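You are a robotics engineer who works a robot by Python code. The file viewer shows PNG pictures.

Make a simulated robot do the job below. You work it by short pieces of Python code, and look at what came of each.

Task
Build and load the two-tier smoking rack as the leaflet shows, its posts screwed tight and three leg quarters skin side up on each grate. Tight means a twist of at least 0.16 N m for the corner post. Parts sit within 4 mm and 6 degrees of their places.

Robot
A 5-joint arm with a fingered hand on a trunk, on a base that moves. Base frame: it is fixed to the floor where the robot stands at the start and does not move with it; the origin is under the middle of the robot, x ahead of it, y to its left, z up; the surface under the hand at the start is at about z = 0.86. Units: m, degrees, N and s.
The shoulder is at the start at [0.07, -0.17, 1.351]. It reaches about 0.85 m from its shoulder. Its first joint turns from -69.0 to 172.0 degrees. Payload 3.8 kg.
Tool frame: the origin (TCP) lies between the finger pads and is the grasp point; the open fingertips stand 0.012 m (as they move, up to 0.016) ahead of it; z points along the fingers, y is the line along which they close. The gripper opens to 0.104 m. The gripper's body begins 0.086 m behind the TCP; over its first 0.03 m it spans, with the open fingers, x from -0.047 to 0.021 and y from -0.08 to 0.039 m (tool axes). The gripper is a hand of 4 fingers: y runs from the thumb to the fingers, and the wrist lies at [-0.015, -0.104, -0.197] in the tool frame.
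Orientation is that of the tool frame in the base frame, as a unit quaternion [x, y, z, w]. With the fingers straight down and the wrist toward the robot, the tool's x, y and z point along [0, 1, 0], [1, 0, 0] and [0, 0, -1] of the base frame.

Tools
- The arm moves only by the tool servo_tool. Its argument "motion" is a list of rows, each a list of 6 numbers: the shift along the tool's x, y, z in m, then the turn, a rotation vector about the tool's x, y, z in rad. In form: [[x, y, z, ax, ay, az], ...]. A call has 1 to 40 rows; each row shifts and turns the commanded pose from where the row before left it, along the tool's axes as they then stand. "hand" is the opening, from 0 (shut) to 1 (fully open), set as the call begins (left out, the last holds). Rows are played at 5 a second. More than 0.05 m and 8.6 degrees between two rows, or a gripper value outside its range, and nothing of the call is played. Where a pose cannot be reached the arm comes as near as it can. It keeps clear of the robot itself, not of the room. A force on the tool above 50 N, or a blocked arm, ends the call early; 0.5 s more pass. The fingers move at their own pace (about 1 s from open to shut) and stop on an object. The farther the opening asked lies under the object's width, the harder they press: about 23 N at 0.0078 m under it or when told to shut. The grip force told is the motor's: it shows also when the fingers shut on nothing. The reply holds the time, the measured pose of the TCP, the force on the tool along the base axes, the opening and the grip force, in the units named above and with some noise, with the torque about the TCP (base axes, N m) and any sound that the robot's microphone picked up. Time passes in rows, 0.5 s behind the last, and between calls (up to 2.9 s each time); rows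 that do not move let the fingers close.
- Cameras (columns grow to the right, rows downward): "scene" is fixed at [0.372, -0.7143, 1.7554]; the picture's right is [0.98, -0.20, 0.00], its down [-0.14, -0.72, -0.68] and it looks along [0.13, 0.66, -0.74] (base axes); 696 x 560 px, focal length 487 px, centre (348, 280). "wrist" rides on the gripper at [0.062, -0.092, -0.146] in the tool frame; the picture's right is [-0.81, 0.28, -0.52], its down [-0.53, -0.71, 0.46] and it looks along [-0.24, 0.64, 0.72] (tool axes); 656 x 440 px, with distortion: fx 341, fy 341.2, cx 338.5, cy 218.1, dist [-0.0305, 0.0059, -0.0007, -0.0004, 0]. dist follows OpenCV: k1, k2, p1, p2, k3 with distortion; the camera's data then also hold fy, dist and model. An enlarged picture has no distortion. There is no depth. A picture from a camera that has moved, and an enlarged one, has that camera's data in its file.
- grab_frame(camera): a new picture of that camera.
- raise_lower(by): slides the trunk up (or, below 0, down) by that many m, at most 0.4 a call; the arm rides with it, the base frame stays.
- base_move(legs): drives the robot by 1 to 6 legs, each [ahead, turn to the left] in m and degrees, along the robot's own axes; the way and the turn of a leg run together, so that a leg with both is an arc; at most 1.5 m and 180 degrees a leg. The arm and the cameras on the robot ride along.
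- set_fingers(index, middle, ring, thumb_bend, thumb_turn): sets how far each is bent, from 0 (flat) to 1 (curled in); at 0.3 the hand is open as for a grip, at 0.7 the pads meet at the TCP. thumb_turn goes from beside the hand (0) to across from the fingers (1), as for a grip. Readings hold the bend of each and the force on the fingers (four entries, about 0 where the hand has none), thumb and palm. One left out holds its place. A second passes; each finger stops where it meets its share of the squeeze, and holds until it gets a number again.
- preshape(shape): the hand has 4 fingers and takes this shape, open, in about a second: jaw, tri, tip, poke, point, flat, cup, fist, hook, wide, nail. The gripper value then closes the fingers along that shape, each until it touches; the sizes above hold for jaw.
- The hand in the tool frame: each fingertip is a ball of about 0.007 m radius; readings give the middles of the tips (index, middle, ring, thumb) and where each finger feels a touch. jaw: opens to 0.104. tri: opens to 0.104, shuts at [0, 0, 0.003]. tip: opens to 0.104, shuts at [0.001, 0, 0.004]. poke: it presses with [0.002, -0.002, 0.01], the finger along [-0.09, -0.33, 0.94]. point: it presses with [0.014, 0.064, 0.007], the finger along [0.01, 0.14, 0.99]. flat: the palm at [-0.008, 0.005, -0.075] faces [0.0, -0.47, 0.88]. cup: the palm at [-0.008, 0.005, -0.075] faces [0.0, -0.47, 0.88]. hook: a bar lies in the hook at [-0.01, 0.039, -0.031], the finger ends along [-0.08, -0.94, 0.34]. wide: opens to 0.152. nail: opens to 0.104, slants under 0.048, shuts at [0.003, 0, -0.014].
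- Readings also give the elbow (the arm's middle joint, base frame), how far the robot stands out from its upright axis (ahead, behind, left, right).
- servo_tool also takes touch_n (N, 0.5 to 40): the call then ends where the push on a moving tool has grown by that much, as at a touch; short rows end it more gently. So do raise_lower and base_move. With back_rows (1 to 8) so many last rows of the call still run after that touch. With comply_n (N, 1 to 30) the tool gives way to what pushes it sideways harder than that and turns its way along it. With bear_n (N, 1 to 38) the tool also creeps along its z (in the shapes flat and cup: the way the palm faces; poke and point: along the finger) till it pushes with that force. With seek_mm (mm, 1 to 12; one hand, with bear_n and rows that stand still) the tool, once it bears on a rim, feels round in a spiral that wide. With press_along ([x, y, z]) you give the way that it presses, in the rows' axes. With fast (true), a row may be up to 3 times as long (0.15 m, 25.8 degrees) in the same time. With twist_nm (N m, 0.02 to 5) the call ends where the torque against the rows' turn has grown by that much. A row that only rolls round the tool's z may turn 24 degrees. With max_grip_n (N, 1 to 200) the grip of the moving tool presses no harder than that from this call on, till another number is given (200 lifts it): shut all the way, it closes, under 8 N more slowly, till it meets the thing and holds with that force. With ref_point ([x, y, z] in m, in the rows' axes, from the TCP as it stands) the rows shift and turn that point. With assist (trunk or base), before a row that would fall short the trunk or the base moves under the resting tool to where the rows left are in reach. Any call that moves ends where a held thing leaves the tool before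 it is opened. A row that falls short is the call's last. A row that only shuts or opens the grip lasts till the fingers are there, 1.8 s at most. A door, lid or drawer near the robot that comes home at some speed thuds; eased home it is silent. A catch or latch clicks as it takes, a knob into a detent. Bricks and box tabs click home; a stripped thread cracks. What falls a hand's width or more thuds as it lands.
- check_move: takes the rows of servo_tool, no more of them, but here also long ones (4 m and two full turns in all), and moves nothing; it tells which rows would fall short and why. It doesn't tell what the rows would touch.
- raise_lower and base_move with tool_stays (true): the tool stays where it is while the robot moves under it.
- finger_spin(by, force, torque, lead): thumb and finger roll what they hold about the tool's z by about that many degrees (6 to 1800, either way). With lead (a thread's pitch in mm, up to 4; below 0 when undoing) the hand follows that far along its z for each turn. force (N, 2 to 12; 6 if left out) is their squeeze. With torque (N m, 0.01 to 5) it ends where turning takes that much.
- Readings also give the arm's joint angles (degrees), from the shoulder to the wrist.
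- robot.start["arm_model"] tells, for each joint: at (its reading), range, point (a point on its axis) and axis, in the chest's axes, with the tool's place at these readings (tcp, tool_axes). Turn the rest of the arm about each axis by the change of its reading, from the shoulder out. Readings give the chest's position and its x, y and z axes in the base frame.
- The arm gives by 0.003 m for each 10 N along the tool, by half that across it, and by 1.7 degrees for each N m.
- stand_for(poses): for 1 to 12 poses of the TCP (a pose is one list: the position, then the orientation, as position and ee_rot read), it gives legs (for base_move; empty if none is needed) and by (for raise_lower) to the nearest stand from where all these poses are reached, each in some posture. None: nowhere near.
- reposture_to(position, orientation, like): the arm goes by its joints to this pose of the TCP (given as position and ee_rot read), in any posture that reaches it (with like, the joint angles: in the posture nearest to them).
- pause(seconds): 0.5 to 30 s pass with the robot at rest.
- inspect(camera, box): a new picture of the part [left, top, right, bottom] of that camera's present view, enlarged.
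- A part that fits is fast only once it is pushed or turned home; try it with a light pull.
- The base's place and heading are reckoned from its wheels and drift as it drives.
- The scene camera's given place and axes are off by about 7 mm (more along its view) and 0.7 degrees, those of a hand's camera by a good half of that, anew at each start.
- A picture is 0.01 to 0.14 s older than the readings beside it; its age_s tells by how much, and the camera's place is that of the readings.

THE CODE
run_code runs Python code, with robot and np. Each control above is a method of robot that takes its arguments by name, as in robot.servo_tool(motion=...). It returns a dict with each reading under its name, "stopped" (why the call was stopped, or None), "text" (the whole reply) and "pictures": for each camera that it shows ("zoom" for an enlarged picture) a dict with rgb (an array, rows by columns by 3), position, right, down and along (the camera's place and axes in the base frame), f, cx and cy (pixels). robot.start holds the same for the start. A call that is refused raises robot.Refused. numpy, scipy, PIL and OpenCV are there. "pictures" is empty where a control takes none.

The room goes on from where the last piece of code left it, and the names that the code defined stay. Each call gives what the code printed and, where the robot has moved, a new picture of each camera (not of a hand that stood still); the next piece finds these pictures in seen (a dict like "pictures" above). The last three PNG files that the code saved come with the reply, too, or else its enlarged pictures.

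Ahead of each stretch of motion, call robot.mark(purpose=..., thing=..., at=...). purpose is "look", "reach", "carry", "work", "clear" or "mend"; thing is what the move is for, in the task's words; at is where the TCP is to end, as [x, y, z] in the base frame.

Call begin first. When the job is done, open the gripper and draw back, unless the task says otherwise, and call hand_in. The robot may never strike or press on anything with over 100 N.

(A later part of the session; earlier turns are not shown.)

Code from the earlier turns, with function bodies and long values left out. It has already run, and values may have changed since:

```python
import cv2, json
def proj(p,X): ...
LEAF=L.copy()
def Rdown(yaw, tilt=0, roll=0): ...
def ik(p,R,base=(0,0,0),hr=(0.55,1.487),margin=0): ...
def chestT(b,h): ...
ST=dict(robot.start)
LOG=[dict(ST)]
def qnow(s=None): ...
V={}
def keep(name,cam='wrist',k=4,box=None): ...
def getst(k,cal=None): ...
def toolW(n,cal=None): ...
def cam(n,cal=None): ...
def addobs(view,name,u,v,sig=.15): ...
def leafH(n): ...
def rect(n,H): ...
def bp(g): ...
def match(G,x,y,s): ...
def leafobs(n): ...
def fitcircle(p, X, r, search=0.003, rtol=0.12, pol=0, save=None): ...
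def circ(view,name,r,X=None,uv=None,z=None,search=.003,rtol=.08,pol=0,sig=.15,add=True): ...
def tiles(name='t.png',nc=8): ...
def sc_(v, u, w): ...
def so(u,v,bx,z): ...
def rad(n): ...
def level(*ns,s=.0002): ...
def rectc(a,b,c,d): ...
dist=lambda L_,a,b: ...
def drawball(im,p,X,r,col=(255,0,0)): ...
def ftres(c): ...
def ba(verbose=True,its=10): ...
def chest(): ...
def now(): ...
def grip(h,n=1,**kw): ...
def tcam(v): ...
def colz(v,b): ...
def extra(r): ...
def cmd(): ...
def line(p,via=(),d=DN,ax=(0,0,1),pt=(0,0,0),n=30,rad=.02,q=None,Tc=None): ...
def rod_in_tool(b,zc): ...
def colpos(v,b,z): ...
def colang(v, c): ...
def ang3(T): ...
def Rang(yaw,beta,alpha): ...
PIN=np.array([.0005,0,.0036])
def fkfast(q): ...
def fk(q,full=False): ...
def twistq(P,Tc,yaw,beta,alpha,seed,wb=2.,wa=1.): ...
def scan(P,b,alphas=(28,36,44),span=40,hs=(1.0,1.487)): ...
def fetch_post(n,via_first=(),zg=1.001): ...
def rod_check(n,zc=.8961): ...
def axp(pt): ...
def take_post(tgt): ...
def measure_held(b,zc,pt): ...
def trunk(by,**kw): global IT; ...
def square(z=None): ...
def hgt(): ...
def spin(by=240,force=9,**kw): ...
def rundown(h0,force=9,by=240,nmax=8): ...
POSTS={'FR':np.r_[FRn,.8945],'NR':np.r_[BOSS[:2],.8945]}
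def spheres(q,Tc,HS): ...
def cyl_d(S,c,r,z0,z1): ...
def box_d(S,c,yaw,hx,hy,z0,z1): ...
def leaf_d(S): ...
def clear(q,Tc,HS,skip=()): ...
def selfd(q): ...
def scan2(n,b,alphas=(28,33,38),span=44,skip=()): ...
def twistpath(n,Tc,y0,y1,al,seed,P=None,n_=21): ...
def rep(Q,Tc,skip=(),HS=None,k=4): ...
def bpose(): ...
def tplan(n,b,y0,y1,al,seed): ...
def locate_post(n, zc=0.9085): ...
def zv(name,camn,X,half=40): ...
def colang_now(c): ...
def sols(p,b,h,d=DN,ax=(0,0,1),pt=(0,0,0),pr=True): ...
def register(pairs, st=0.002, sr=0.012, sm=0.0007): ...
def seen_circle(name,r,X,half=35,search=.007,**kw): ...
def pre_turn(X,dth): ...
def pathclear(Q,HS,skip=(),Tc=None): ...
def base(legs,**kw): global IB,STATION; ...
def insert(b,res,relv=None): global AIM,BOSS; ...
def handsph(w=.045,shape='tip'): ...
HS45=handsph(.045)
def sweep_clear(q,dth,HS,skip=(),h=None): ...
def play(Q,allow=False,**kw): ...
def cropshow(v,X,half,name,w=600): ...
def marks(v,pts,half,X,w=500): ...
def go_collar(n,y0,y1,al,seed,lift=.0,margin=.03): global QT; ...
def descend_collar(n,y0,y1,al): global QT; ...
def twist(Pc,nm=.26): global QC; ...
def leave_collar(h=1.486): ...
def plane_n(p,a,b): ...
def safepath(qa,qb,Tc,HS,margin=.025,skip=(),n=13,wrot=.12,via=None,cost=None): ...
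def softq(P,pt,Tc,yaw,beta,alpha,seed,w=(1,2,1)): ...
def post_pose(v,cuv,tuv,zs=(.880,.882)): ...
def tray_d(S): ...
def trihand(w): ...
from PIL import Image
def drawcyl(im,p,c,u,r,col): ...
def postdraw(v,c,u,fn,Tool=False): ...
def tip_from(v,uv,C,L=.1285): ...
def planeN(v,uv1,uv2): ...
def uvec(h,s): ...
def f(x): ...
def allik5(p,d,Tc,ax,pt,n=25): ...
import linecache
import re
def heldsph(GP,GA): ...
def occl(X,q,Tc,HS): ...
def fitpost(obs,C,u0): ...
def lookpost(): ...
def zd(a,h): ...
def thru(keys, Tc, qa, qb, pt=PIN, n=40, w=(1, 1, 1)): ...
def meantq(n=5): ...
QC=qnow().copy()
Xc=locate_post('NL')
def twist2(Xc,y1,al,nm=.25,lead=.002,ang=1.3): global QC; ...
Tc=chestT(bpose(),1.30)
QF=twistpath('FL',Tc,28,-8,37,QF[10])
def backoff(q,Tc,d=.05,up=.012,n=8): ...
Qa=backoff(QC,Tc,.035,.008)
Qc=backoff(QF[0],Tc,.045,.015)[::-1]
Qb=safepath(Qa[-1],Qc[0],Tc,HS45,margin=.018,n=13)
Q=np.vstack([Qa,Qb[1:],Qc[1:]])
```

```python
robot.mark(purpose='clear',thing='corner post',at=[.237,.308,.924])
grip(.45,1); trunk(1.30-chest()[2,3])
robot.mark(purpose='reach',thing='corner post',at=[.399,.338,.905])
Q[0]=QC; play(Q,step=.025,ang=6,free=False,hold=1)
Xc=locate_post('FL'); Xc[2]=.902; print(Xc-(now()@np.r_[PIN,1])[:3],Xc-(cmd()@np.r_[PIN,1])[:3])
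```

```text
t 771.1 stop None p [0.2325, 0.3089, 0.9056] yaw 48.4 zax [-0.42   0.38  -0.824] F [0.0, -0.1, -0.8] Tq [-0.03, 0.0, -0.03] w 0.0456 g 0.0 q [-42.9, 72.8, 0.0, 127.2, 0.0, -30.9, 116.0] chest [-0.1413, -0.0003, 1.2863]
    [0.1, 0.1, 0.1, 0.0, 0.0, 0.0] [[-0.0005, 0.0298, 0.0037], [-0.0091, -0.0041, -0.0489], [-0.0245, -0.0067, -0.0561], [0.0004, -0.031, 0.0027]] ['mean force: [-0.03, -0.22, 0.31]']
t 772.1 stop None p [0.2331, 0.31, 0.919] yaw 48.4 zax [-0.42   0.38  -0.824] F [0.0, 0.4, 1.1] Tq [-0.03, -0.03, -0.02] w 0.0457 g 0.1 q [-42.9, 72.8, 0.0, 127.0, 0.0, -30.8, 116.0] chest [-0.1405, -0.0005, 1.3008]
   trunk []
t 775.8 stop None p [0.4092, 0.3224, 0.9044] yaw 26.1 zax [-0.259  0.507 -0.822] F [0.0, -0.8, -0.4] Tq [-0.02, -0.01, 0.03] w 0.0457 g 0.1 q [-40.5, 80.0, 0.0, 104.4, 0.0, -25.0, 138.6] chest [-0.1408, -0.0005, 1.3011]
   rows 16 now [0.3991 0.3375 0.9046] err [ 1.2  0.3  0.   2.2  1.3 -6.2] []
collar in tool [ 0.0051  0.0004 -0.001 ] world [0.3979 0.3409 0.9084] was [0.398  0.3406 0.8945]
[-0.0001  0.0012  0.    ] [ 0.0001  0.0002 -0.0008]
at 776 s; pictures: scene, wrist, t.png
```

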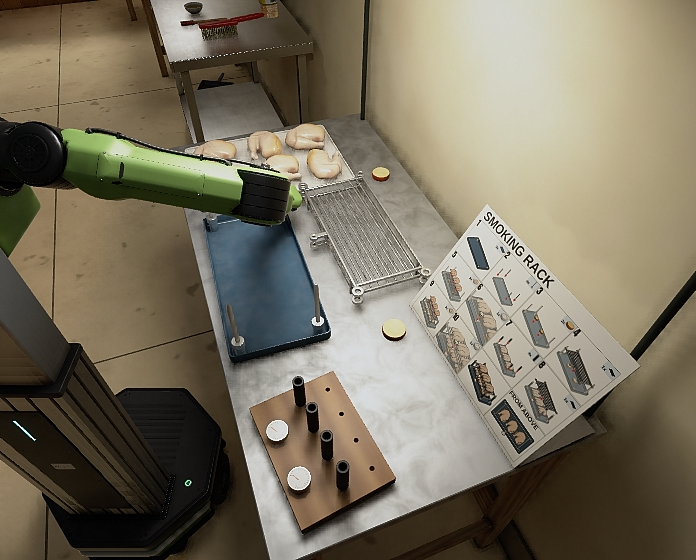

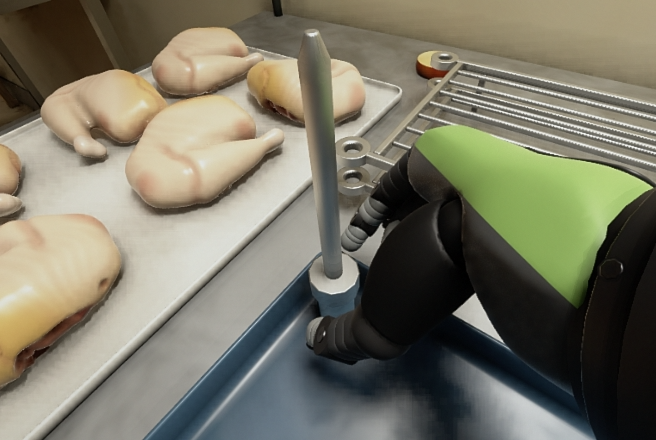

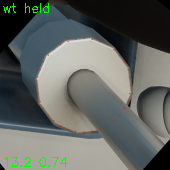

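```python
keep('w16','wrist',3,[0,0,480,300])
robot.mark(purpose='work',thing='corner post',at=[.398,.338,.905])
grip(0,2,max_grip_n=200); assert ST['grasp_force']>20
twist2(Xc,-8,37,nm=.22,lead=.002,ang=1.5)
```

```text
t 777.9 stop None p [0.4094, 0.3222, 0.9041] yaw 25.9 zax [-0.256  0.51  -0.821] F [1.3, 1.5, 0.2] Tq [0.04, 0.0, 0.02] w 0.0219 g 19.9 q [-40.4, 79.7, 0.0, 104.5, 0.0, -25.1, 138.4] chest [-0.1402, -0.0008, 1.3011]
    [17.0, 0.0, 0.1, 0.0, 15.3, 0.0] [[0.0003, 0.0192, 0.0036], [-0.0079, -0.0042, -0.0539], [-0.0245, -0.0063, -0.0618], [-0.0005, -0.0177, 0.0032]] ['mean force: [0.52, -0.32, 0.17]', 'touch: [[-0.0006, 0.0142, 0.0036], -, -, [0.0014, -0.0127, 0.0029]]']
Traceback (most recent call last):
  File "code147", line 3, in <module>
    grip(0,2,max_grip_n=200); assert ST['grasp_force']>20
                                     ^^^^^^^^^^^^^^^^^^^^
AssertionError
at 778 s; pictures: scene, wrist, 777_zoom.png, 778_zoom.png, 779_zoom.png
```

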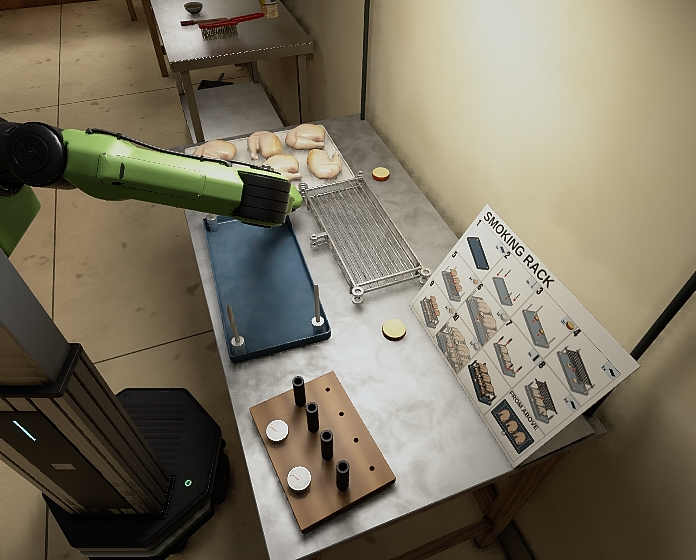

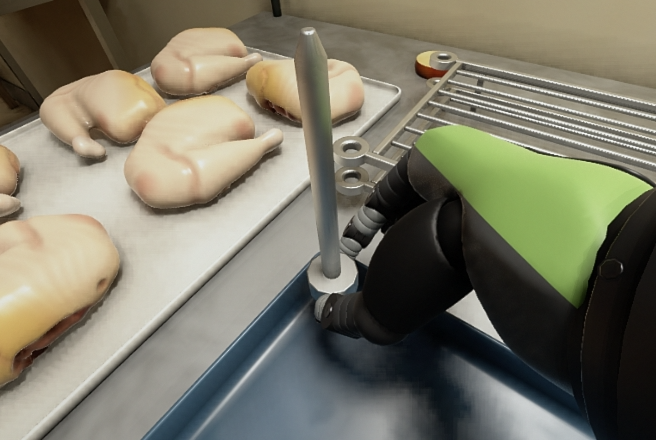

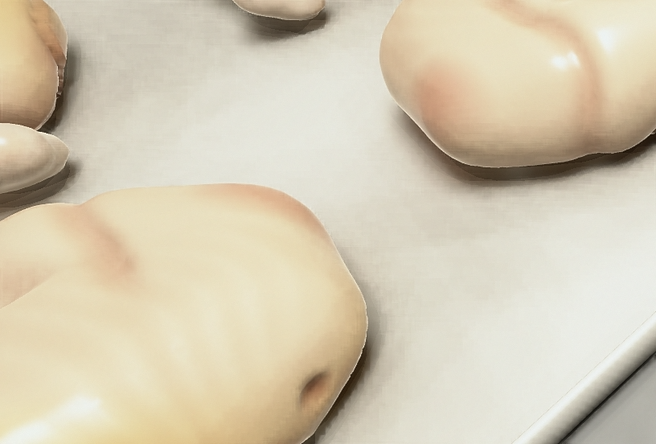

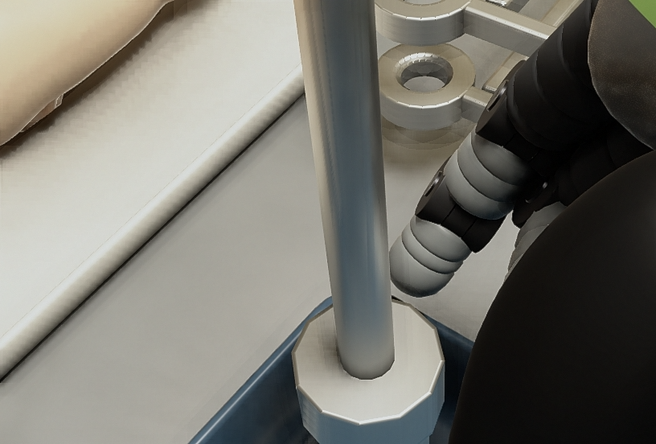

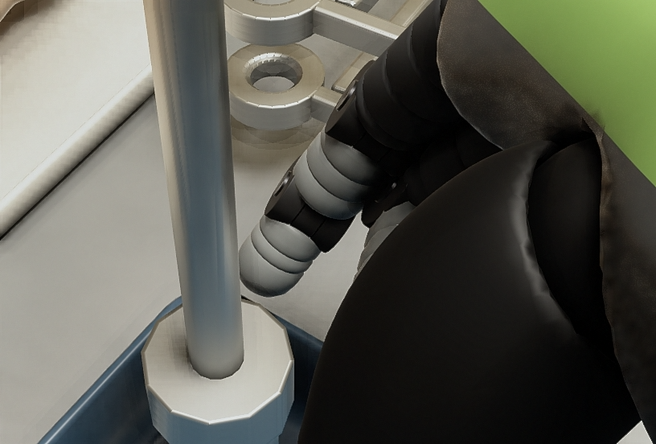

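```python
twist2(Xc,-8,37,nm=.22,lead=.002,ang=1.5)
```

```text
t 783.3 stop None p [0.4073, 0.3215, 0.9046] yaw -9.8 zax [ 0.095  0.579 -0.81 ] F [-2.5, -4.5, -0.3] Tq [-0.01, -0.05, 0.04] w 0.0191 g 22.5 q [-19.3, 51.8, 0.0, 114.2, 0.0, -71.1, 128.6] chest [-0.1411, -0.0008, 1.3007]
   rows 25 now [0.3971 0.3377 0.9038] err [ 2.7  0.3  0.9  2.3  3.7 -5.3] ['touch: [[0.0002, 0.0143, 0.0044], -, -, [-0.0003, -0.0135, 0.0025]]']
[21.3, 0.0, 0.1, 0.0, 22.8, 0.0] hand turned -36.3 collar 11.0 4.0
784.3 [-2.35  -4.05  -0.4   -0.015 -0.035  0.04 ] [1.05  0.35  0.3   0.025 0.015 0.   ] ['mean force: [-2.98, -4.61, -0.13]', 'touch: [[-0.0002, 0.0141, 0.004], -, -, [0.0002, -0.0145, 0.0037]]']
[-0.0006  0.0036  0.    ] about post 0.02894367972370598
at 784 s; pictures: scene, wrist, a.png
```

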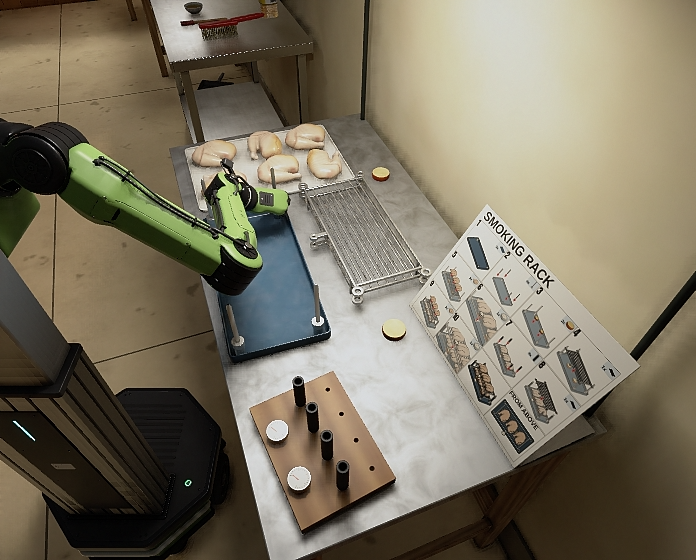

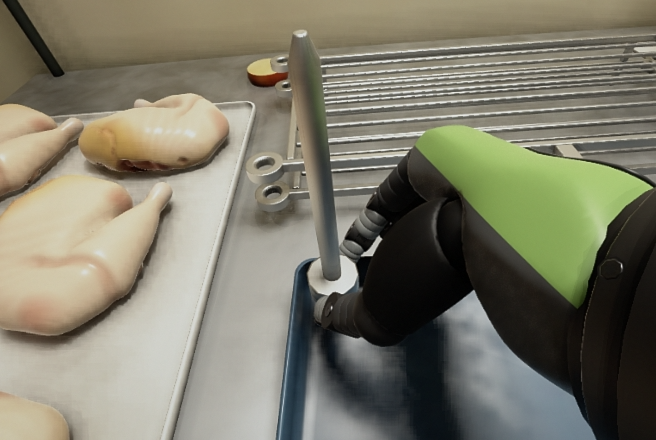

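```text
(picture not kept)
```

```python
def restroke(n,y0,al):
    global QC
    grip(.38,1); Tc=chest(); Xc=locate_post(n); Xc[2]=.902; Q=[QC]
    for y in np.linspace(ang3(cmd())[0],y0,20)[1:]: Q.append(twistq(Xc,Tc,y,0,al,Q[-1]))
    play(np.array(Q),ang=7,free=False,hold=1); Xc=locate_post(n); Xc[2]=.902; print(Xc-(now()@np.r_[PIN,1])[:3]); return Xc
Xc=restroke('FL',29,37)
zv('wt','wrist',np.r_[Xc[:2],.897],37); Image.fromarray(np.clip((V['wt']['rgb']/255.)**.6*255,0,255).astype(np.uint8)).save('a.png')
```

```text
t 786.2 stop None p [0.4076, 0.3222, 0.9044] yaw -9.9 zax [ 0.093  0.579 -0.81 ] F [-0.1, 0.1, 0.0] Tq [0.01, -0.03, 0.0] w 0.0391 g 0.1 q [-19.2, 51.8, 0.0, 114.1, 0.0, -71.1, 128.6] chest [-0.1408, -0.0002, 1.301]
    [0.0, 0.0, 0.0, 0.1, 0.0, 0.0] [[0.0004, 0.0267, 0.0037], [-0.0079, -0.0044, -0.0476], [-0.0251, -0.0073, -0.056], [-0.0005, -0.0282, 0.0029]] ['mean force: [-0.38, -1.01, -0.03]']
collar in tool [ 0.005  -0.0009 -0.0019] world [0.3973 0.341  0.9085] was [0.398  0.3406 0.8945]
t 788.1 stop None p [0.41, 0.3225, 0.9022] yaw 26.9 zax [-0.267  0.509 -0.818] F [0.1, -0.1, 0.6] Tq [-0.01, 0.0, -0.01] w 0.039 g 0.0 q [-40.1, 79.4, 0.0, 103.6, 0.0, -23.4, 137.5] chest [-0.1408, -0.0002, 1.301]
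   rows 8 now [0.3993 0.338  0.9038] err [ 1.5 -0.4 -0.1  3.8 -0.5 -6.3] []
collar in tool [ 0.0056 -0.     -0.0013] world [0.3975 0.3414 0.9081] was [0.398  0.3406 0.8945]
[-0.0006  0.0013  0.0009]
at 788 s; pictures: scene, wrist, t.png, a.png
```

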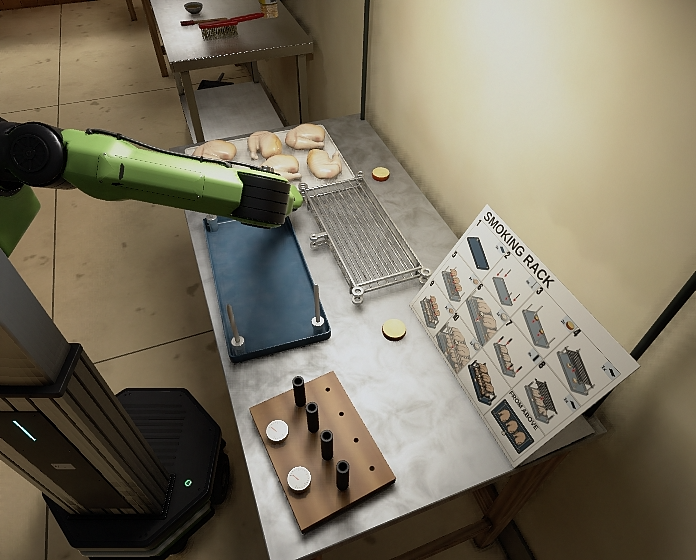

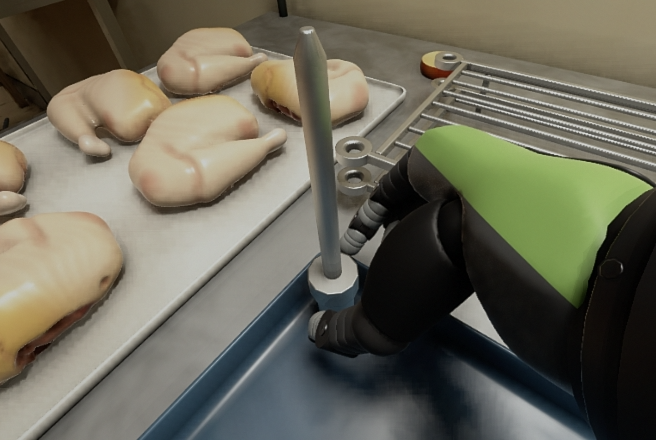

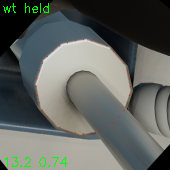

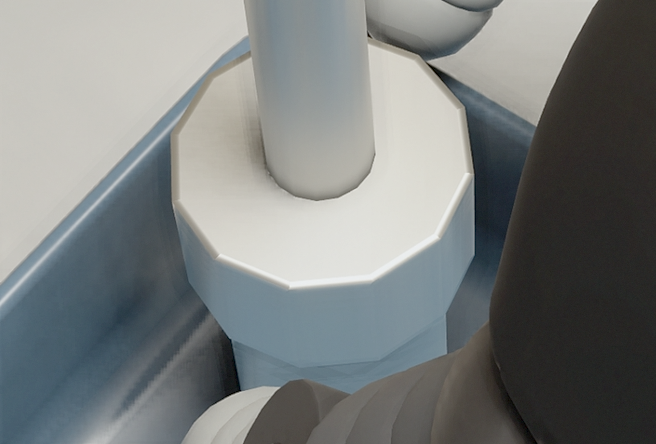

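```python
grip(0,3,max_grip_n=200)
twist2(Xc,-8,37,nm=.22,lead=.002,ang=1.6)
```

```text
t 790.0 stop None p [0.4113, 0.3215, 0.9025] yaw 26.8 zax [-0.265  0.508 -0.82 ] F [1.8, 0.3, -0.2] Tq [0.04, -0.02, 0.02] w 0.0193 g 22.9 q [-40.1, 79.4, 0.0, 103.6, 0.0, -23.5, 137.6] chest [-0.1403, -0.0001, 1.301]
    [22.9, 0.0, 0.1, 0.0, 21.5, 0.1] [[0.0006, 0.0165, 0.0041], [-0.0079, -0.0032, -0.0549], [-0.0243, -0.0062, -0.0626], [-0.0003, -0.0187, 0.002]] ['mean force: [1.21, 0.19, 0.0]', 'touch: [[0.0011, 0.0135, 0.0036], -, -, [0.0005, -0.0131, 0.0028]]']
t 795.2 stop None p [0.4081, 0.322, 0.9032] yaw -10.2 zax [ 0.096  0.578 -0.811] F [-3.2, -4.8, 0.5] Tq [-0.01, -0.02, 0.04] w 0.0187 g 22.9 q [-19.1, 51.6, 0.0, 114.0, 0.0, -71.1, 128.5] chest [-0.1402, -0.0021, 1.301]
   rows 24 now [0.3974 0.338  0.9032] err [ 3.1 -0.4  0.5  2.8  2.9 -8.2] ['touch: [[0.0016, 0.0129, 0.0036], -, -, [-0.0003, -0.0146, 0.0036]]']
[21.3, 0.0, 0.0, 0.0, 23.5, 0.0] hand turned -37.5 collar 6.0 29.0
796.2 [-2.95  -4.45  -0.05  -0.04  -0.035  0.02 ] [0.55  0.45  0.15  0.01  0.005 0.01 ] ['mean force: [-2.05, -4.94, 0.03]', 'touch: [[0.0003, 0.013, 0.0042], -, -, [0.0013, -0.0142, 0.0032]]']
[-0.0008  0.0046  0.    ] about post 0.0027152203842769687
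at 796 s; pictures: scene, wrist, a.png
```

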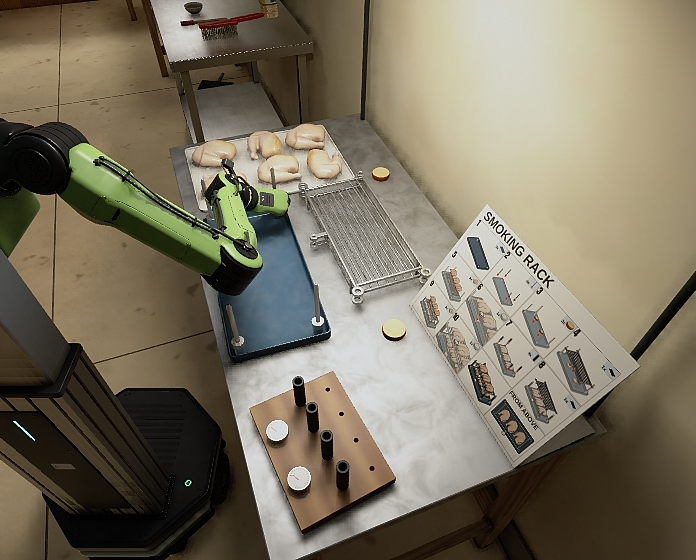

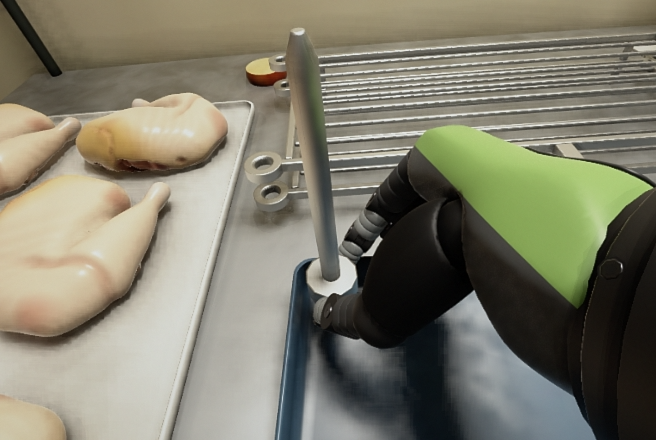

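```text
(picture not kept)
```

```python
for L in LOG:
    t=L.get('text','')
    if re.search('crack|thud|click|sound',t): print(L['clock'],[l for l in t.split('\n') if re.search('crack|thud|click|sound',l)])
for L in LOG:
    t=L.get('text','')
    if 'fingers rolled' in t and L['position'][1]>.25 and L['position'][0]>.33: print(L['clock'],[l for l in t.split('\n') if re.search('rolled|stopp|mean',l)],L['width'])
ims=[]
for n in['FL','FR','NR']:
    zv('s8','scene',np.r_[POSTS[n][:2],.97]); p=cam('s8'); im=p['rgb'].copy(); uv=proj(p,np.r_[POSTS[n][:2],1.0305])[0]; print(n,uv)
    x,y=int(uv[0]),int(uv[1]); c=cv2.resize(im[max(y-30,0):y+30,x-30:x+30],None,fx=6,fy=6,interpolation=cv2.INTER_CUBIC); cv2.drawMarker(c,(int((uv[0]-x+30.5)*6),int((uv[1]-max(y-30,0)+.5)*6)),(255,0,0),0,20); ims.append(c[:300])
Image.fromarray(np.hstack(ims)).save('a.png')
```

```text
390.8 ['fingers rolled: 244.0'] 0.0189
407.7 ['mean force: [0.83, -0.28, 0.13]', 'fingers rolled: 245.0'] 0.0075
414.7 ['mean force: [0.43, -0.28, 0.15]', 'fingers rolled: 78.0', 'stopped: it turns too hard, or the strokes slip, at about 0.04 N m'] 0.014
422.0 ['mean force: [0.44, -0.65, -0.07]', 'fingers rolled: 71.0', 'stopped: it turns too hard, or the strokes slip, at about 0.04 N m'] 0.0132
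429.2 ['mean force: [0.5, -0.1, -0.08]', 'fingers rolled: 79.0', 'stopped: it turns too hard, or the strokes slip, at about 0.04 N m'] 0.0141
436.5 ['mean force: [0.82, 0.1, 0.09]', 'fingers rolled: 87.0', 'stopped: it turns too hard, or the strokes slip, at about 0.04 N m'] 0.0134
453.5 ['mean force: [0.58, -0.42, 0.01]', 'fingers rolled: 239.0'] 0.0113
472.1 ['mean force: [0.16, -0.27, 0.19]', 'fingers rolled: 244.0'] 0.0141
479.3 ['mean force: [-0.35, -1.5, 0.22]', 'fingers rolled: 71.0', 'stopped: it turns too hard, or the strokes slip, at about 0.04 N m'] 0.0149
494.3 ['mean force: [-0.2, -0.67, 0.1]', 'fingers rolled: 238.0'] 0.0157
511.2 ['mean force: [0.29, -0.77, 0.11]', 'fingers rolled: 243.0'] 0.0092
518.2 ['mean force: [0.2, -1.18, 0.12]', 'fingers rolled: 65.0', 'stopped: it turns too hard, or the strokes slip, at about 0.06 N m'] 0.0073
525.4 ['mean force: [0.73, 0.08, -0.04]', 'fingers rolled: 81.0', 'stopped: it turns too hard, or the strokes slip, at about 0.09 N m'] 0.0143
FL [334.2073 167.6853]
FR [341.7    167.7805]
NR [318.2925 170.2986]
at 796 s; pictures: a.png
```

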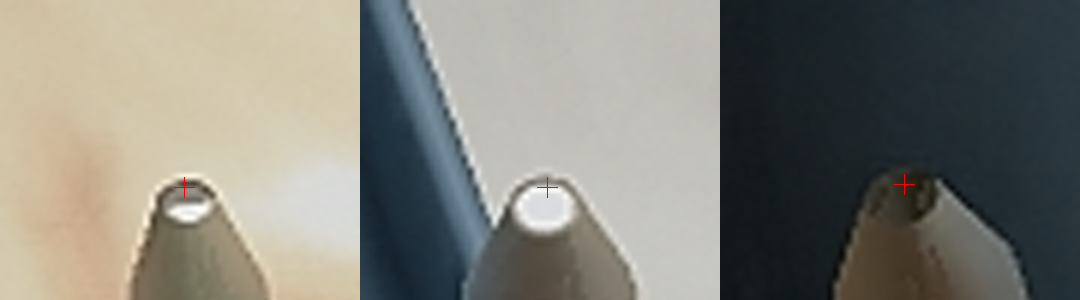

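```python
def twist3(Xc,y1,al,nm=.22,lead=.003,ang=2.):
    global QC
    Tc=chest(); y0=ang3(cmd())[0]; Q=[QC]
    for y in np.linspace(y0,y1,25)[1:]:
        hd=np.array([-np.sin(np.radians(y)),np.cos(np.radians(y)),0]); Q.append(twistq(Xc+hd*lead*min(1,abs(y-y0)/15),Tc,y,0,al,Q[-1]))
    r=play(np.array(Q),ang=ang,ease=False,twist_nm=nm,free=False)
    if r['stopped']: QC=qnow().copy()
    return r
for k in range(2):
    Xc=restroke('FL',29,37); grip(0,3,max_grip_n=200); r=twist3(Xc,-8,37)
    if r['stopped'] or r['wrist_torque'][2]>.12: m=meantq(2); break
Image.new('RGB',(8,8)).save('a.png')
```

```text
t 798.1 stop None p [0.4087, 0.3232, 0.9032] yaw -10.2 zax [ 0.096  0.578 -0.811] F [-0.1, 0.1, -0.1] Tq [0.0, -0.02, -0.05] w 0.0398 g 0.1 q [-19.1, 51.7, 0.0, 113.9, 0.0, -71.0, 128.6] chest [-0.1399, -0.0003, 1.3015]
    [0.0, 0.0, 0.0, 0.0, 0.0, 0.0] [[-0.0003, 0.0271, 0.004], [-0.0079, -0.0041, -0.049], [-0.0251, -0.0066, -0.0568], [0.0005, -0.028, 0.0034]] ['mean force: [-0.7, -1.0, -0.44]']
collar in tool [ 0.0055 -0.0016 -0.0023] world [0.3972 0.3414 0.9085] was [0.398  0.3406 0.8945]
t 800.0 stop None p [0.4104, 0.3226, 0.9027] yaw 26.9 zax [-0.266  0.517 -0.814] F [0.7, -0.1, -0.4] Tq [0.0, 0.05, 0.0] w 0.0393 g 0.0 q [-39.5, 78.5, 0.0, 103.4, 0.0, -23.2, 136.7] chest [-0.14, -0.0002, 1.3015]
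   rows 8 now [0.3994 0.3386 0.9035] err [ 1.4 -0.6 -0.3  6.7 -2.4 -5.4] []
collar in tool [ 0.005  -0.0009 -0.0022] world [0.3973 0.3407 0.9082] was [0.398  0.3406 0.8945]
[-0.0009 -0.0002  0.0011]
t 802.0 stop None p [0.4114, 0.3233, 0.9029] yaw 26.6 zax [-0.263  0.517 -0.815] F [1.8, -1.0, -0.2] Tq [0.01, -0.02, -0.03] w 0.0186 g 22.8 q [-39.4, 78.4, 0.0, 103.3, 0.0, -23.3, 136.7] chest [-0.1394, -0.0005, 1.3015]
    [22.2, 0.0, 0.1, 0.1, 20.8, 0.0] [[0.0009, 0.0173, 0.004], [-0.0094, -0.0045, -0.055], [-0.0241, -0.0063, -0.0632], [0.0004, -0.0186, 0.003]] ['mean force: [1.1, -0.06, 0.09]', 'touch: [[0.0013, 0.013, 0.0048], -, -, [0.0014, -0.0145, 0.0033]]']
t 806.4 stop None p [0.4086, 0.3235, 0.9039] yaw -10.1 zax [ 0.096  0.579 -0.81 ] F [-1.6, -2.7, 0.1] Tq [-0.01, -0.03, 0.1] w 0.0179 g 22.9 q [-19.2, 51.9, 0.0, 114.0, 0.0, -71.0, 128.6] chest [-0.1398, -0.0006, 1.3015]
   rows 19 now [0.3986 0.3379 0.9043] err [ 2.7 -1.6  1.5  4.8  2.4 -4.4] ['touch: [[-0.0002, 0.0133, 0.0055], -, -, [0.0, -0.0145, 0.0032]]']
t 807.6 stop None p [0.4083, 0.3237, 0.9037] yaw -10.2 zax [ 0.097  0.579 -0.81 ] F [0.1, 1.0, 0.1] Tq [0.01, 0.01, -0.01] w 0.0398 g 0.1 q [-18.8, 51.5, 0.0, 113.9, 0.0, -71.2, 128.3] chest [-0.1399, -0.0002, 1.3015]
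    [0.0, 0.0, 0.0, 0.0, 0.0, 0.0] [[0.0005, 0.0265, 0.0043], [-0.0078, -0.003, -0.0487], [-0.025, -0.0069, -0.0562], [-0.0002, -0.0275, 0.0024]] ['mean force: [-0.34, -0.83, -0.94]']
collar in tool [ 0.0039 -0.0011 -0.002 ] world [0.3973 0.3413 0.9081] was [0.398  0.3406 0.8945]
t 809.8 stop None p [0.4109, 0.3226, 0.9038] yaw 26.8 zax [-0.266  0.513 -0.816] F [-0.2, 0.4, 0.0] Tq [0.02, -0.02, 0.02] w 0.04 g 0.0 q [-39.7, 78.6, 0.0, 103.4, 0.0, -23.2, 136.9] chest [-0.1399, -0.0004, 1.3015]
   rows 8 now [0.3994 0.3377 0.9029] err [ 2.4 -0.1 -0.5  5.1 -1.  -7.9] []
collar in tool [ 0.0062 -0.0004 -0.0023] world [0.3973 0.3408 0.9083] was [0.398  0.3406 0.8945]
[-0.0009  0.001   0.0018]
t 811.9 stop None p [0.4091, 0.3214, 0.9028] yaw 26.8 zax [-0.267  0.512 -0.817] F [-1.7, -0.7, -0.1] Tq [-0.08, 0.03, 0.08] w 0.0222 g 23.1 q [-39.9, 78.7, 0.0, 103.4, 0.0, -23.2, 137.1] chest [-0.1395, -0.0006, 1.3015]
    [20.3, 0.1, 0.0, 0.1, 22.3, 0.1] [[0.0026, 0.0175, 0.004], [-0.008, -0.0035, -0.057], [-0.0252, -0.0053, -0.064], [0.0004, -0.0168, 0.0035]] ['mean force: [-0.54, -0.85, 0.02]', 'touch: [[0.0019, 0.0142, 0.0051], -, -, [0.0013, -0.0133, 0.0028]]']
t 818.4 stop None p [0.407, 0.3197, 0.9035] yaw -9.9 zax [ 0.096  0.579 -0.81 ] F [-5.5, -9.4, -0.2] Tq [-0.04, -0.05, 0.18] w 0.0209 g 23.4 q [-19.8, 52.1, 0.0, 114.2, 0.0, -70.7, 129.0] chest [-0.1411, -0.0015, 1.3025]
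   rows 19 now [0.3972 0.3358 0.9029] err [ 5.4 -0.5  1.9  1.   3.2 -3.3] ['touch: [[0.0012, 0.013, 0.0043], -, -, [-0.0004, -0.0127, 0.0033]]']
819.4 [-6.15  -9.95  -0.35  -0.025 -0.015  0.165] [0.05  0.15  0.05  0.005 0.015 0.025] ['mean force: [-5.7, -9.92, -0.23]', 'touch: [[0.0019, 0.0127, 0.0037], -, -, [-0.0003, -0.0129, 0.0029]]']
at 819 s; pictures: scene, wrist, t.png, a.png
```

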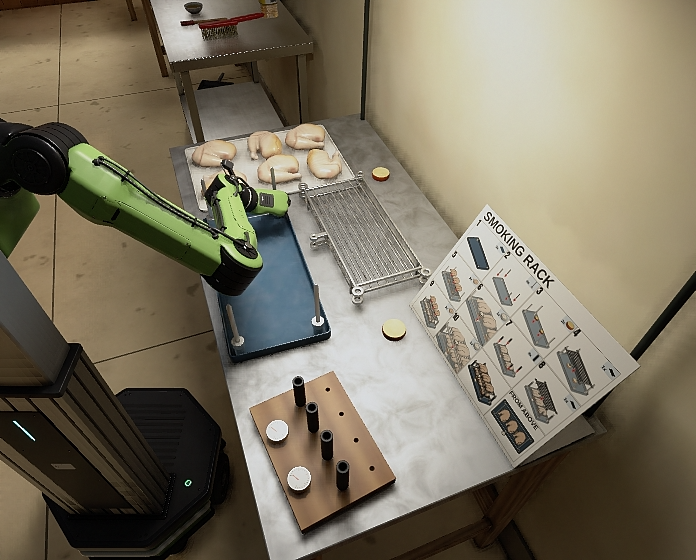

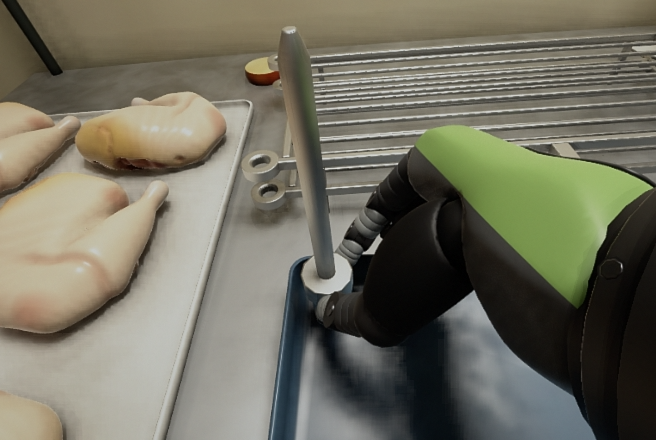

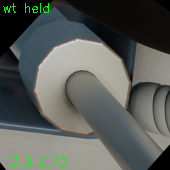

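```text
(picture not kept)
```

```python
QC=qnow().copy()
Xc=restroke('FL',17,38); grip(0,3,max_grip_n=200)
twist2(Xc,-6,38,nm=.23,lead=.002,ang=1.2)
```

```text
t 821.5 stop None p [0.4073, 0.3208, 0.9034] yaw -10.0 zax [ 0.093  0.577 -0.812] F [-0.3, -0.6, 0.5] Tq [0.02, -0.01, 0.01] w 0.0406 g 0.1 q [-19.8, 52.1, 0.0, 114.1, 0.0, -70.6, 129.1] chest [-0.1403, 0.0001, 1.3013]
    [0.0, 0.0, 0.0, 0.1, 0.0, 0.0] [[0.0002, 0.0269, 0.0033], [-0.0092, -0.0051, -0.0479], [-0.0252, -0.007, -0.0555], [0.0003, -0.0276, 0.0031]] ['mean force: [-1.68, -2.95, -1.12]']
collar in tool [ 0.0078 -0.0008 -0.0009] world [0.3976 0.3416 0.9082] was [0.398  0.3406 0.8945]
t 823.3 stop None p [0.4118, 0.326, 0.9059] yaw 15.1 zax [-0.16   0.599 -0.785] F [0.5, 0.3, 0.0] Tq [-0.01, -0.02, -0.02] w 0.0406 g 0.1 q [-34.7, 71.1, 0.0, 107.9, 0.0, -36.6, 137.4] chest [-0.1403, 0.0002, 1.3013]
   rows 6 now [0.3999 0.3416 0.906 ] err [-2.5 -2.2 -0.1  5.5 -7.6 -0.8] []
collar in tool [ 0.0013 -0.0029 -0.002 ] world [0.3971 0.3406 0.9084] was [0.398  0.3406 0.8945]
[-0.002  -0.0036 -0.0015]
t 825.4 stop None p [0.4087, 0.3266, 0.9052] yaw 15.0 zax [-0.158  0.598 -0.786] F [-1.2, -0.4, 0.8] Tq [-0.01, -0.03, -0.03] w 0.0205 g 22.9 q [-34.6, 70.9, 0.0, 108.1, 0.0, -36.9, 137.2] chest [-0.1401, 0.0004, 1.3013]
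    [19.9, 0.0, 0.0, 0.0, 21.2, 0.0] [[0.0009, 0.0159, 0.0043], [-0.0088, -0.0026, -0.0561], [-0.0254, -0.005, -0.0643], [0.0016, -0.0205, 0.0027]] ['mean force: [-0.53, 0.27, 0.07]', 'touch: [[0.0006, 0.0125, 0.0035], -, -, [-0.0003, -0.0154, 0.0016]]']
t 828.9 stop stopped in row 9: the torque grew by the amount asked; the commanded pose is now the measured one p [0.4075, 0.3275, 0.9053] yaw 6.2 zax [-0.065  0.625 -0.778] F [0.8, 0.3, 0.9] Tq [0.01, 0.01, 0.21] w 0.0199 g 22.8 q [-29.7, 63.8, 0.0, 111.1, 0.0, -48.2, 135.0] chest [-0.1404, -0.0, 1.3013]
   rows 20 now [0.3974 0.3425 0.906 ] err [  -2.8   -0.7   -0.4 -139.9  -40.   196.4] ['touch: [[0.0006, 0.0138, 0.0042], -, -, [-0.0006, -0.0139, 0.0016]]', 'stopped in row 9: the torque grew by the amount asked; the commanded pose is now the measured one']
[22.9, 0.0, 0.1, 0.0, 20.6, 0.1] hand turned -9.2 collar 12.0 12.5
829.9 [-0.5    0.4    1.1    0.015 -0.04   0.285] [0.3   0.1   0.8   0.015 0.01  0.015] ['mean force: [0.41, -0.21, 1.46]', 'touch: [[-0.0008, 0.0137, 0.0029], -, -, [-0.001, -0.0142, 0.002]]']
[ 0.0002 -0.0005  0.    ] about post 0.2851907773015577
at 830 s; pictures: scene, wrist, t.png, a.png
```

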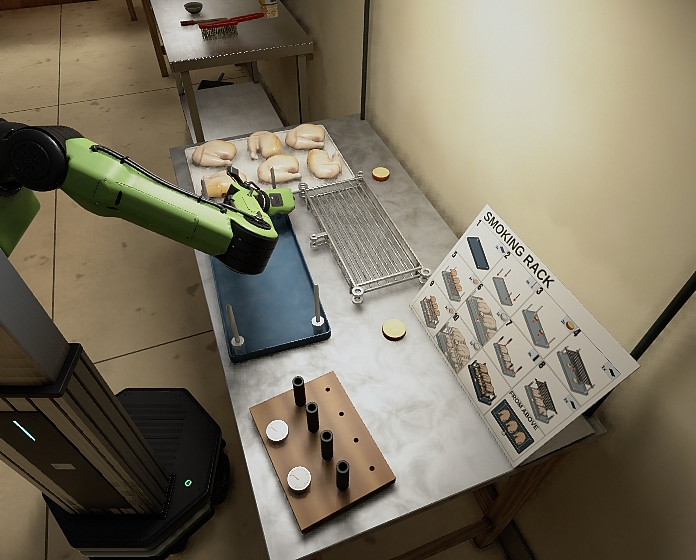

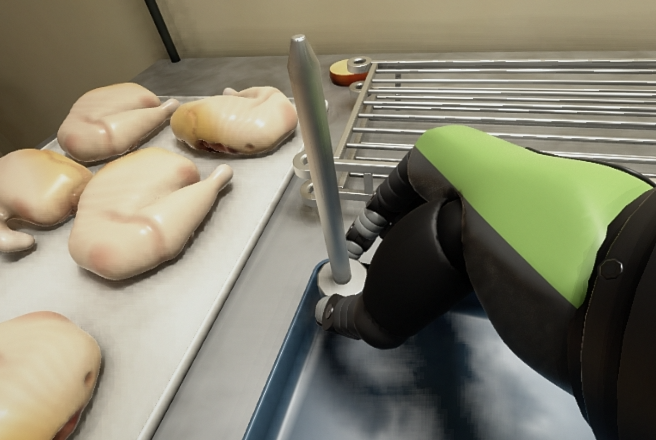

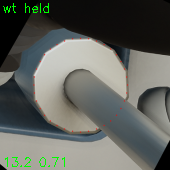

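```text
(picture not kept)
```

```python
print(LEAF.shape); Image.fromarray(LEAF).resize((1500,int(1500*LEAF.shape[0]/LEAF.shape[1])),Image.LANCZOS).save('a.png')
Image.fromarray(cv2.resize(LEAF[1200:1540,1480:1960],None,fx=3,fy=3,interpolation=cv2.INTER_CUBIC)).save('b.png')
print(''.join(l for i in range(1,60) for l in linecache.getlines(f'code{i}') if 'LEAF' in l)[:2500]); print(list(V.keys()))
```

```text
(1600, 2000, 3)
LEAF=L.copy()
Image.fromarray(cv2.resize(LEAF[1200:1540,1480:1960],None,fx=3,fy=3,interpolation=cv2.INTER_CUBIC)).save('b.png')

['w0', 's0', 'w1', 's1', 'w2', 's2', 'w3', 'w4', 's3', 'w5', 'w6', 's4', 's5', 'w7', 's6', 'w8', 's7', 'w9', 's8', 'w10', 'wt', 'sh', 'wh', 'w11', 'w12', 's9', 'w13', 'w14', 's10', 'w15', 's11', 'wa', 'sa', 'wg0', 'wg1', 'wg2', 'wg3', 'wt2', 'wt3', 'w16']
at 830 s; pictures: a.png, b.png
```

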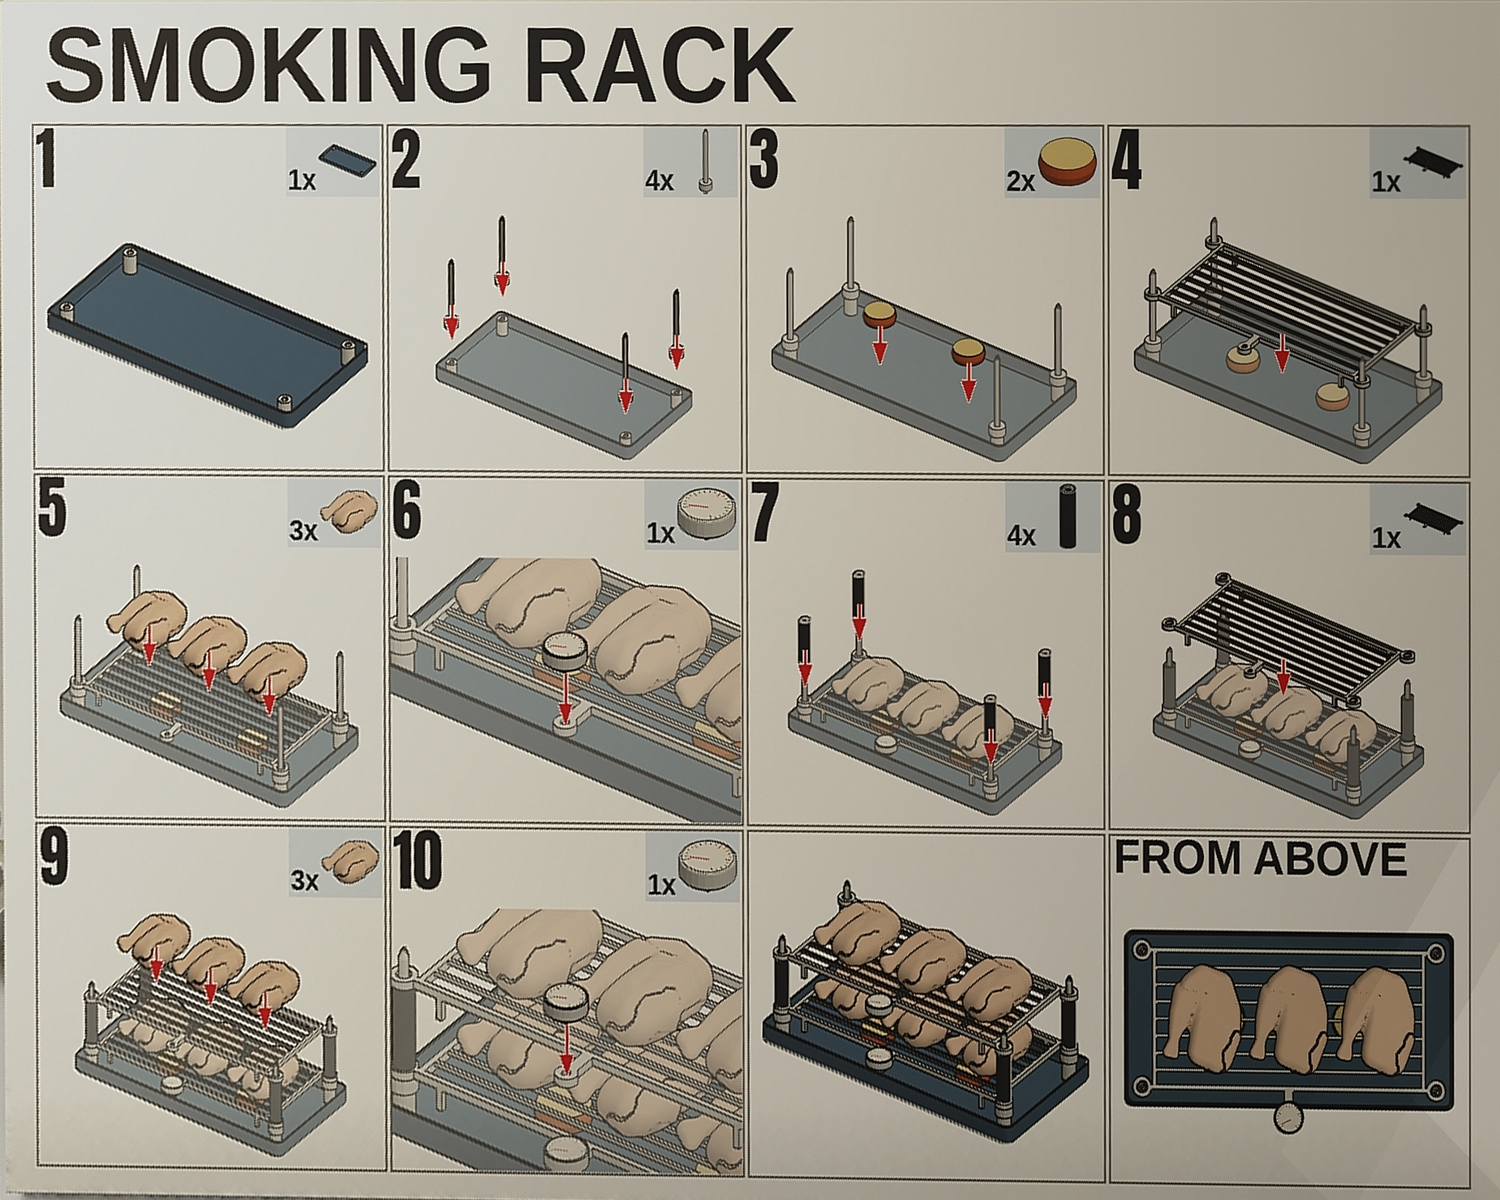

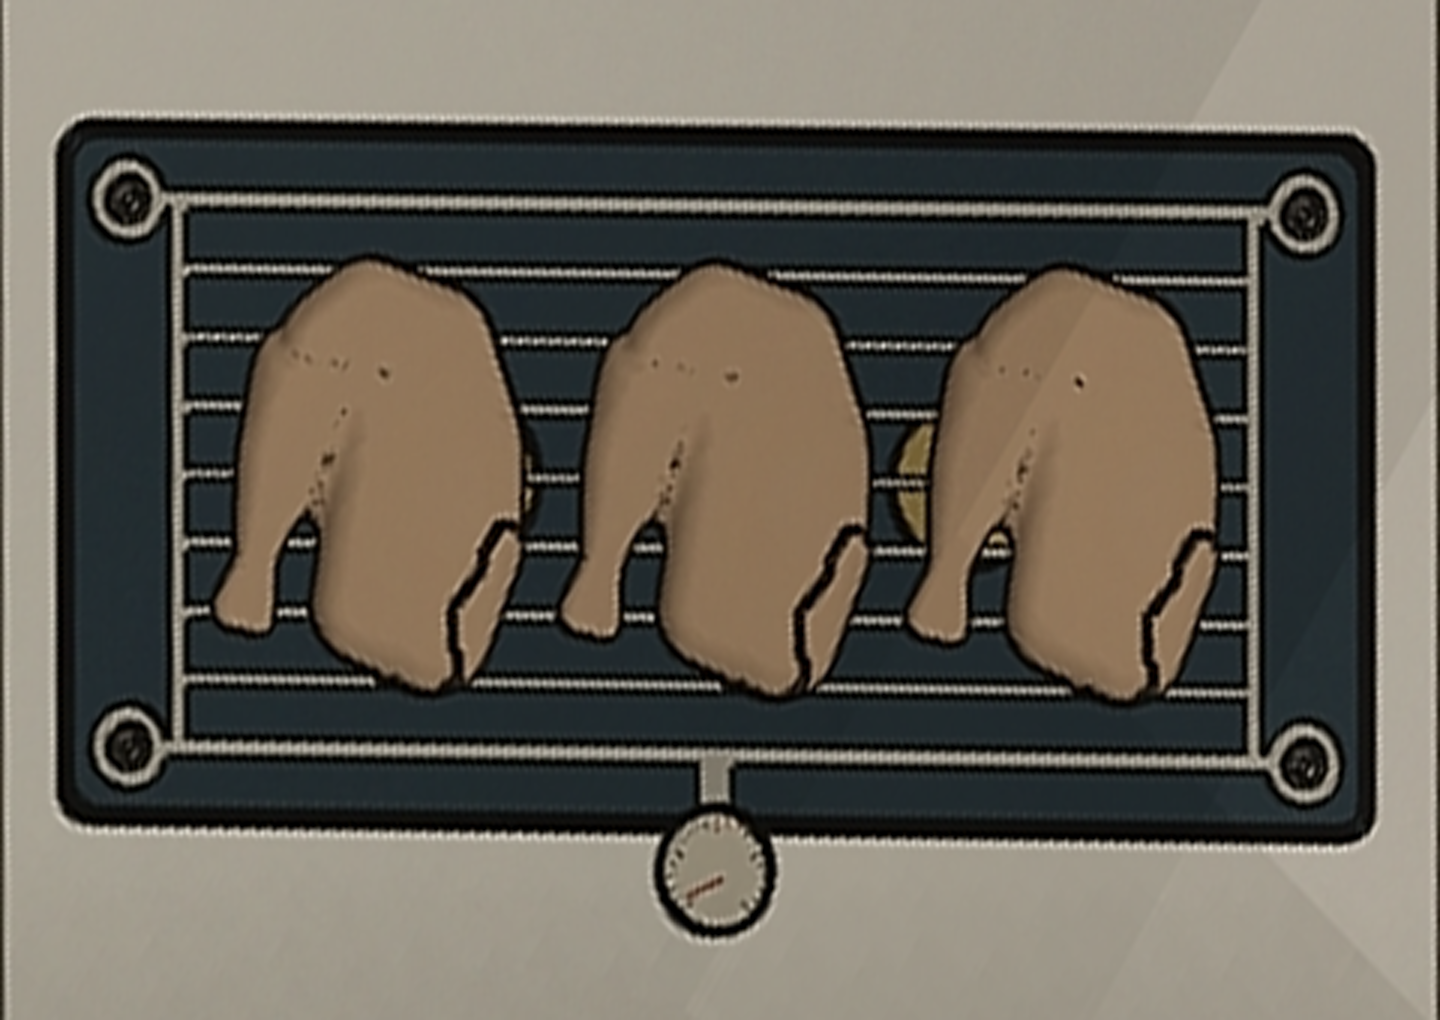

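```python
import time; t0=time.time()
for xp,yp in[(.35,-.17),(.5,-.17),(.65,-.17),(.5,0.05),(.5,-.4),(.3,-.45),(.1,-.5),(.4,.25)]:
    out=[]
    for yaw in range(-180,180,20):
        s=ik(np.array([xp,yp,.92]),Rdown(yaw),(0,0,0),hr=(1.0,1.487),margin=4)
        for h,q,m in s: out.append(f'{yaw}:h{h:.2f}{q.round(0).astype(int).tolist()}')
    print(xp,yp,' '.join(out))
print(time.time()-t0)
```

```text
0.35 -0.17 80:h1.01[-6, 143, 131, 38, 94] 80:h1.13[-27, 138, 135, 17, 80]
0.5 -0.17 
0.65 -0.17 
0.5 0.05 
0.5 -0.4 -60:h1.26[16, 31, 107, -104, 56] -40:h1.47[6, 25, 80, -58, 44] 0:h1.26[-53, 125, 104, -14, 125] 20:h1.23[-47, 121, 98, 6, 106] 40:h1.20[-45, 122, 91, 26, 91] 60:h1.14[-42, 127, 82, 49, 80]
0.3 -0.45 -120:h1.45[-8, 32, 95, -105, 119] -100:h1.43[-16, 37, 105, -98, 108] -80:h1.43[-24, 41, 109, -84, 97] -60:h1.45[-30, 44, 107, -66, 87] -40:h1.37[-59, 87, 120, -52, 120] -20:h1.41[-51, 71, 109, -32, 87] 0:h1.41[-53, 75, 103, -13, 75] 20:h1.40[-56, 82, 97, 5, 66] 40:h1.39[-60, 90, 92, 21, 57]
0.1 -0.5 20:h1.48[-62, 59, 74, 29, 42]
0.4 0.25 
0.22502827644348145
at 830 s; pictures: none, as the robot has not moved
```

```python
xs=np.arange(-.2,.86,.02); ys=np.arange(.45,-.95,-.02)
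def reachmap(yaw,al,z=.93,be=0):
    M=np.zeros((len(xs),len(ys),3),np.uint8)+255; R=Rang(yaw,be,al)
    for i,x in enumerate(xs):
        for j,y in enumerate(ys):
            if np.hypot(x-.07,y+.17)>.8 or np.hypot(x,y)<.22: M[i,j]=235; continue
            s=ik(np.array([x,y,z]),R,(0,0,0),hr=(1.12,1.487),margin=4)
            if s:
                h,q,m=max(s,key=lambda o:o[2]); t=(h-1.12)/.367; M[i,j]=(int(255*t),int(160*(q[1]<65)),int(255*(1-t)))
    return M[::-1]
t0=time.time(); rows=[]
for al in(0,20):
    ims=[]
    for yaw in(-170,-140,-110,-80,-50,-20,10,40,70,100):
        M=cv2.resize(reachmap(yaw,al),None,fx=4,fy=4,interpolation=cv2.INTER_NEAREST)
        ox,oy=int((.45/.02)*4+2),int((xs[-1]/.02)*4+2); cv2.circle(M,(ox,oy),3,(0,0,0),-1)
        for r_ in(.4,.6,.8): cv2.circle(M,(ox,oy),int(r_/.02*4),(120,120,120),1)
        cv2.putText(M,f'yaw {yaw} a{al}',(2,12),0,.45,(0,0,0)); ims.append(M)
    rows+= [np.hstack(ims[:5]),np.hstack(ims[5:])]
Image.fromarray(np.vstack(rows)).save('a.png'); print(time.time()-t0)
```

```text
78.7773106098175
at 830 s; pictures: a.png
```

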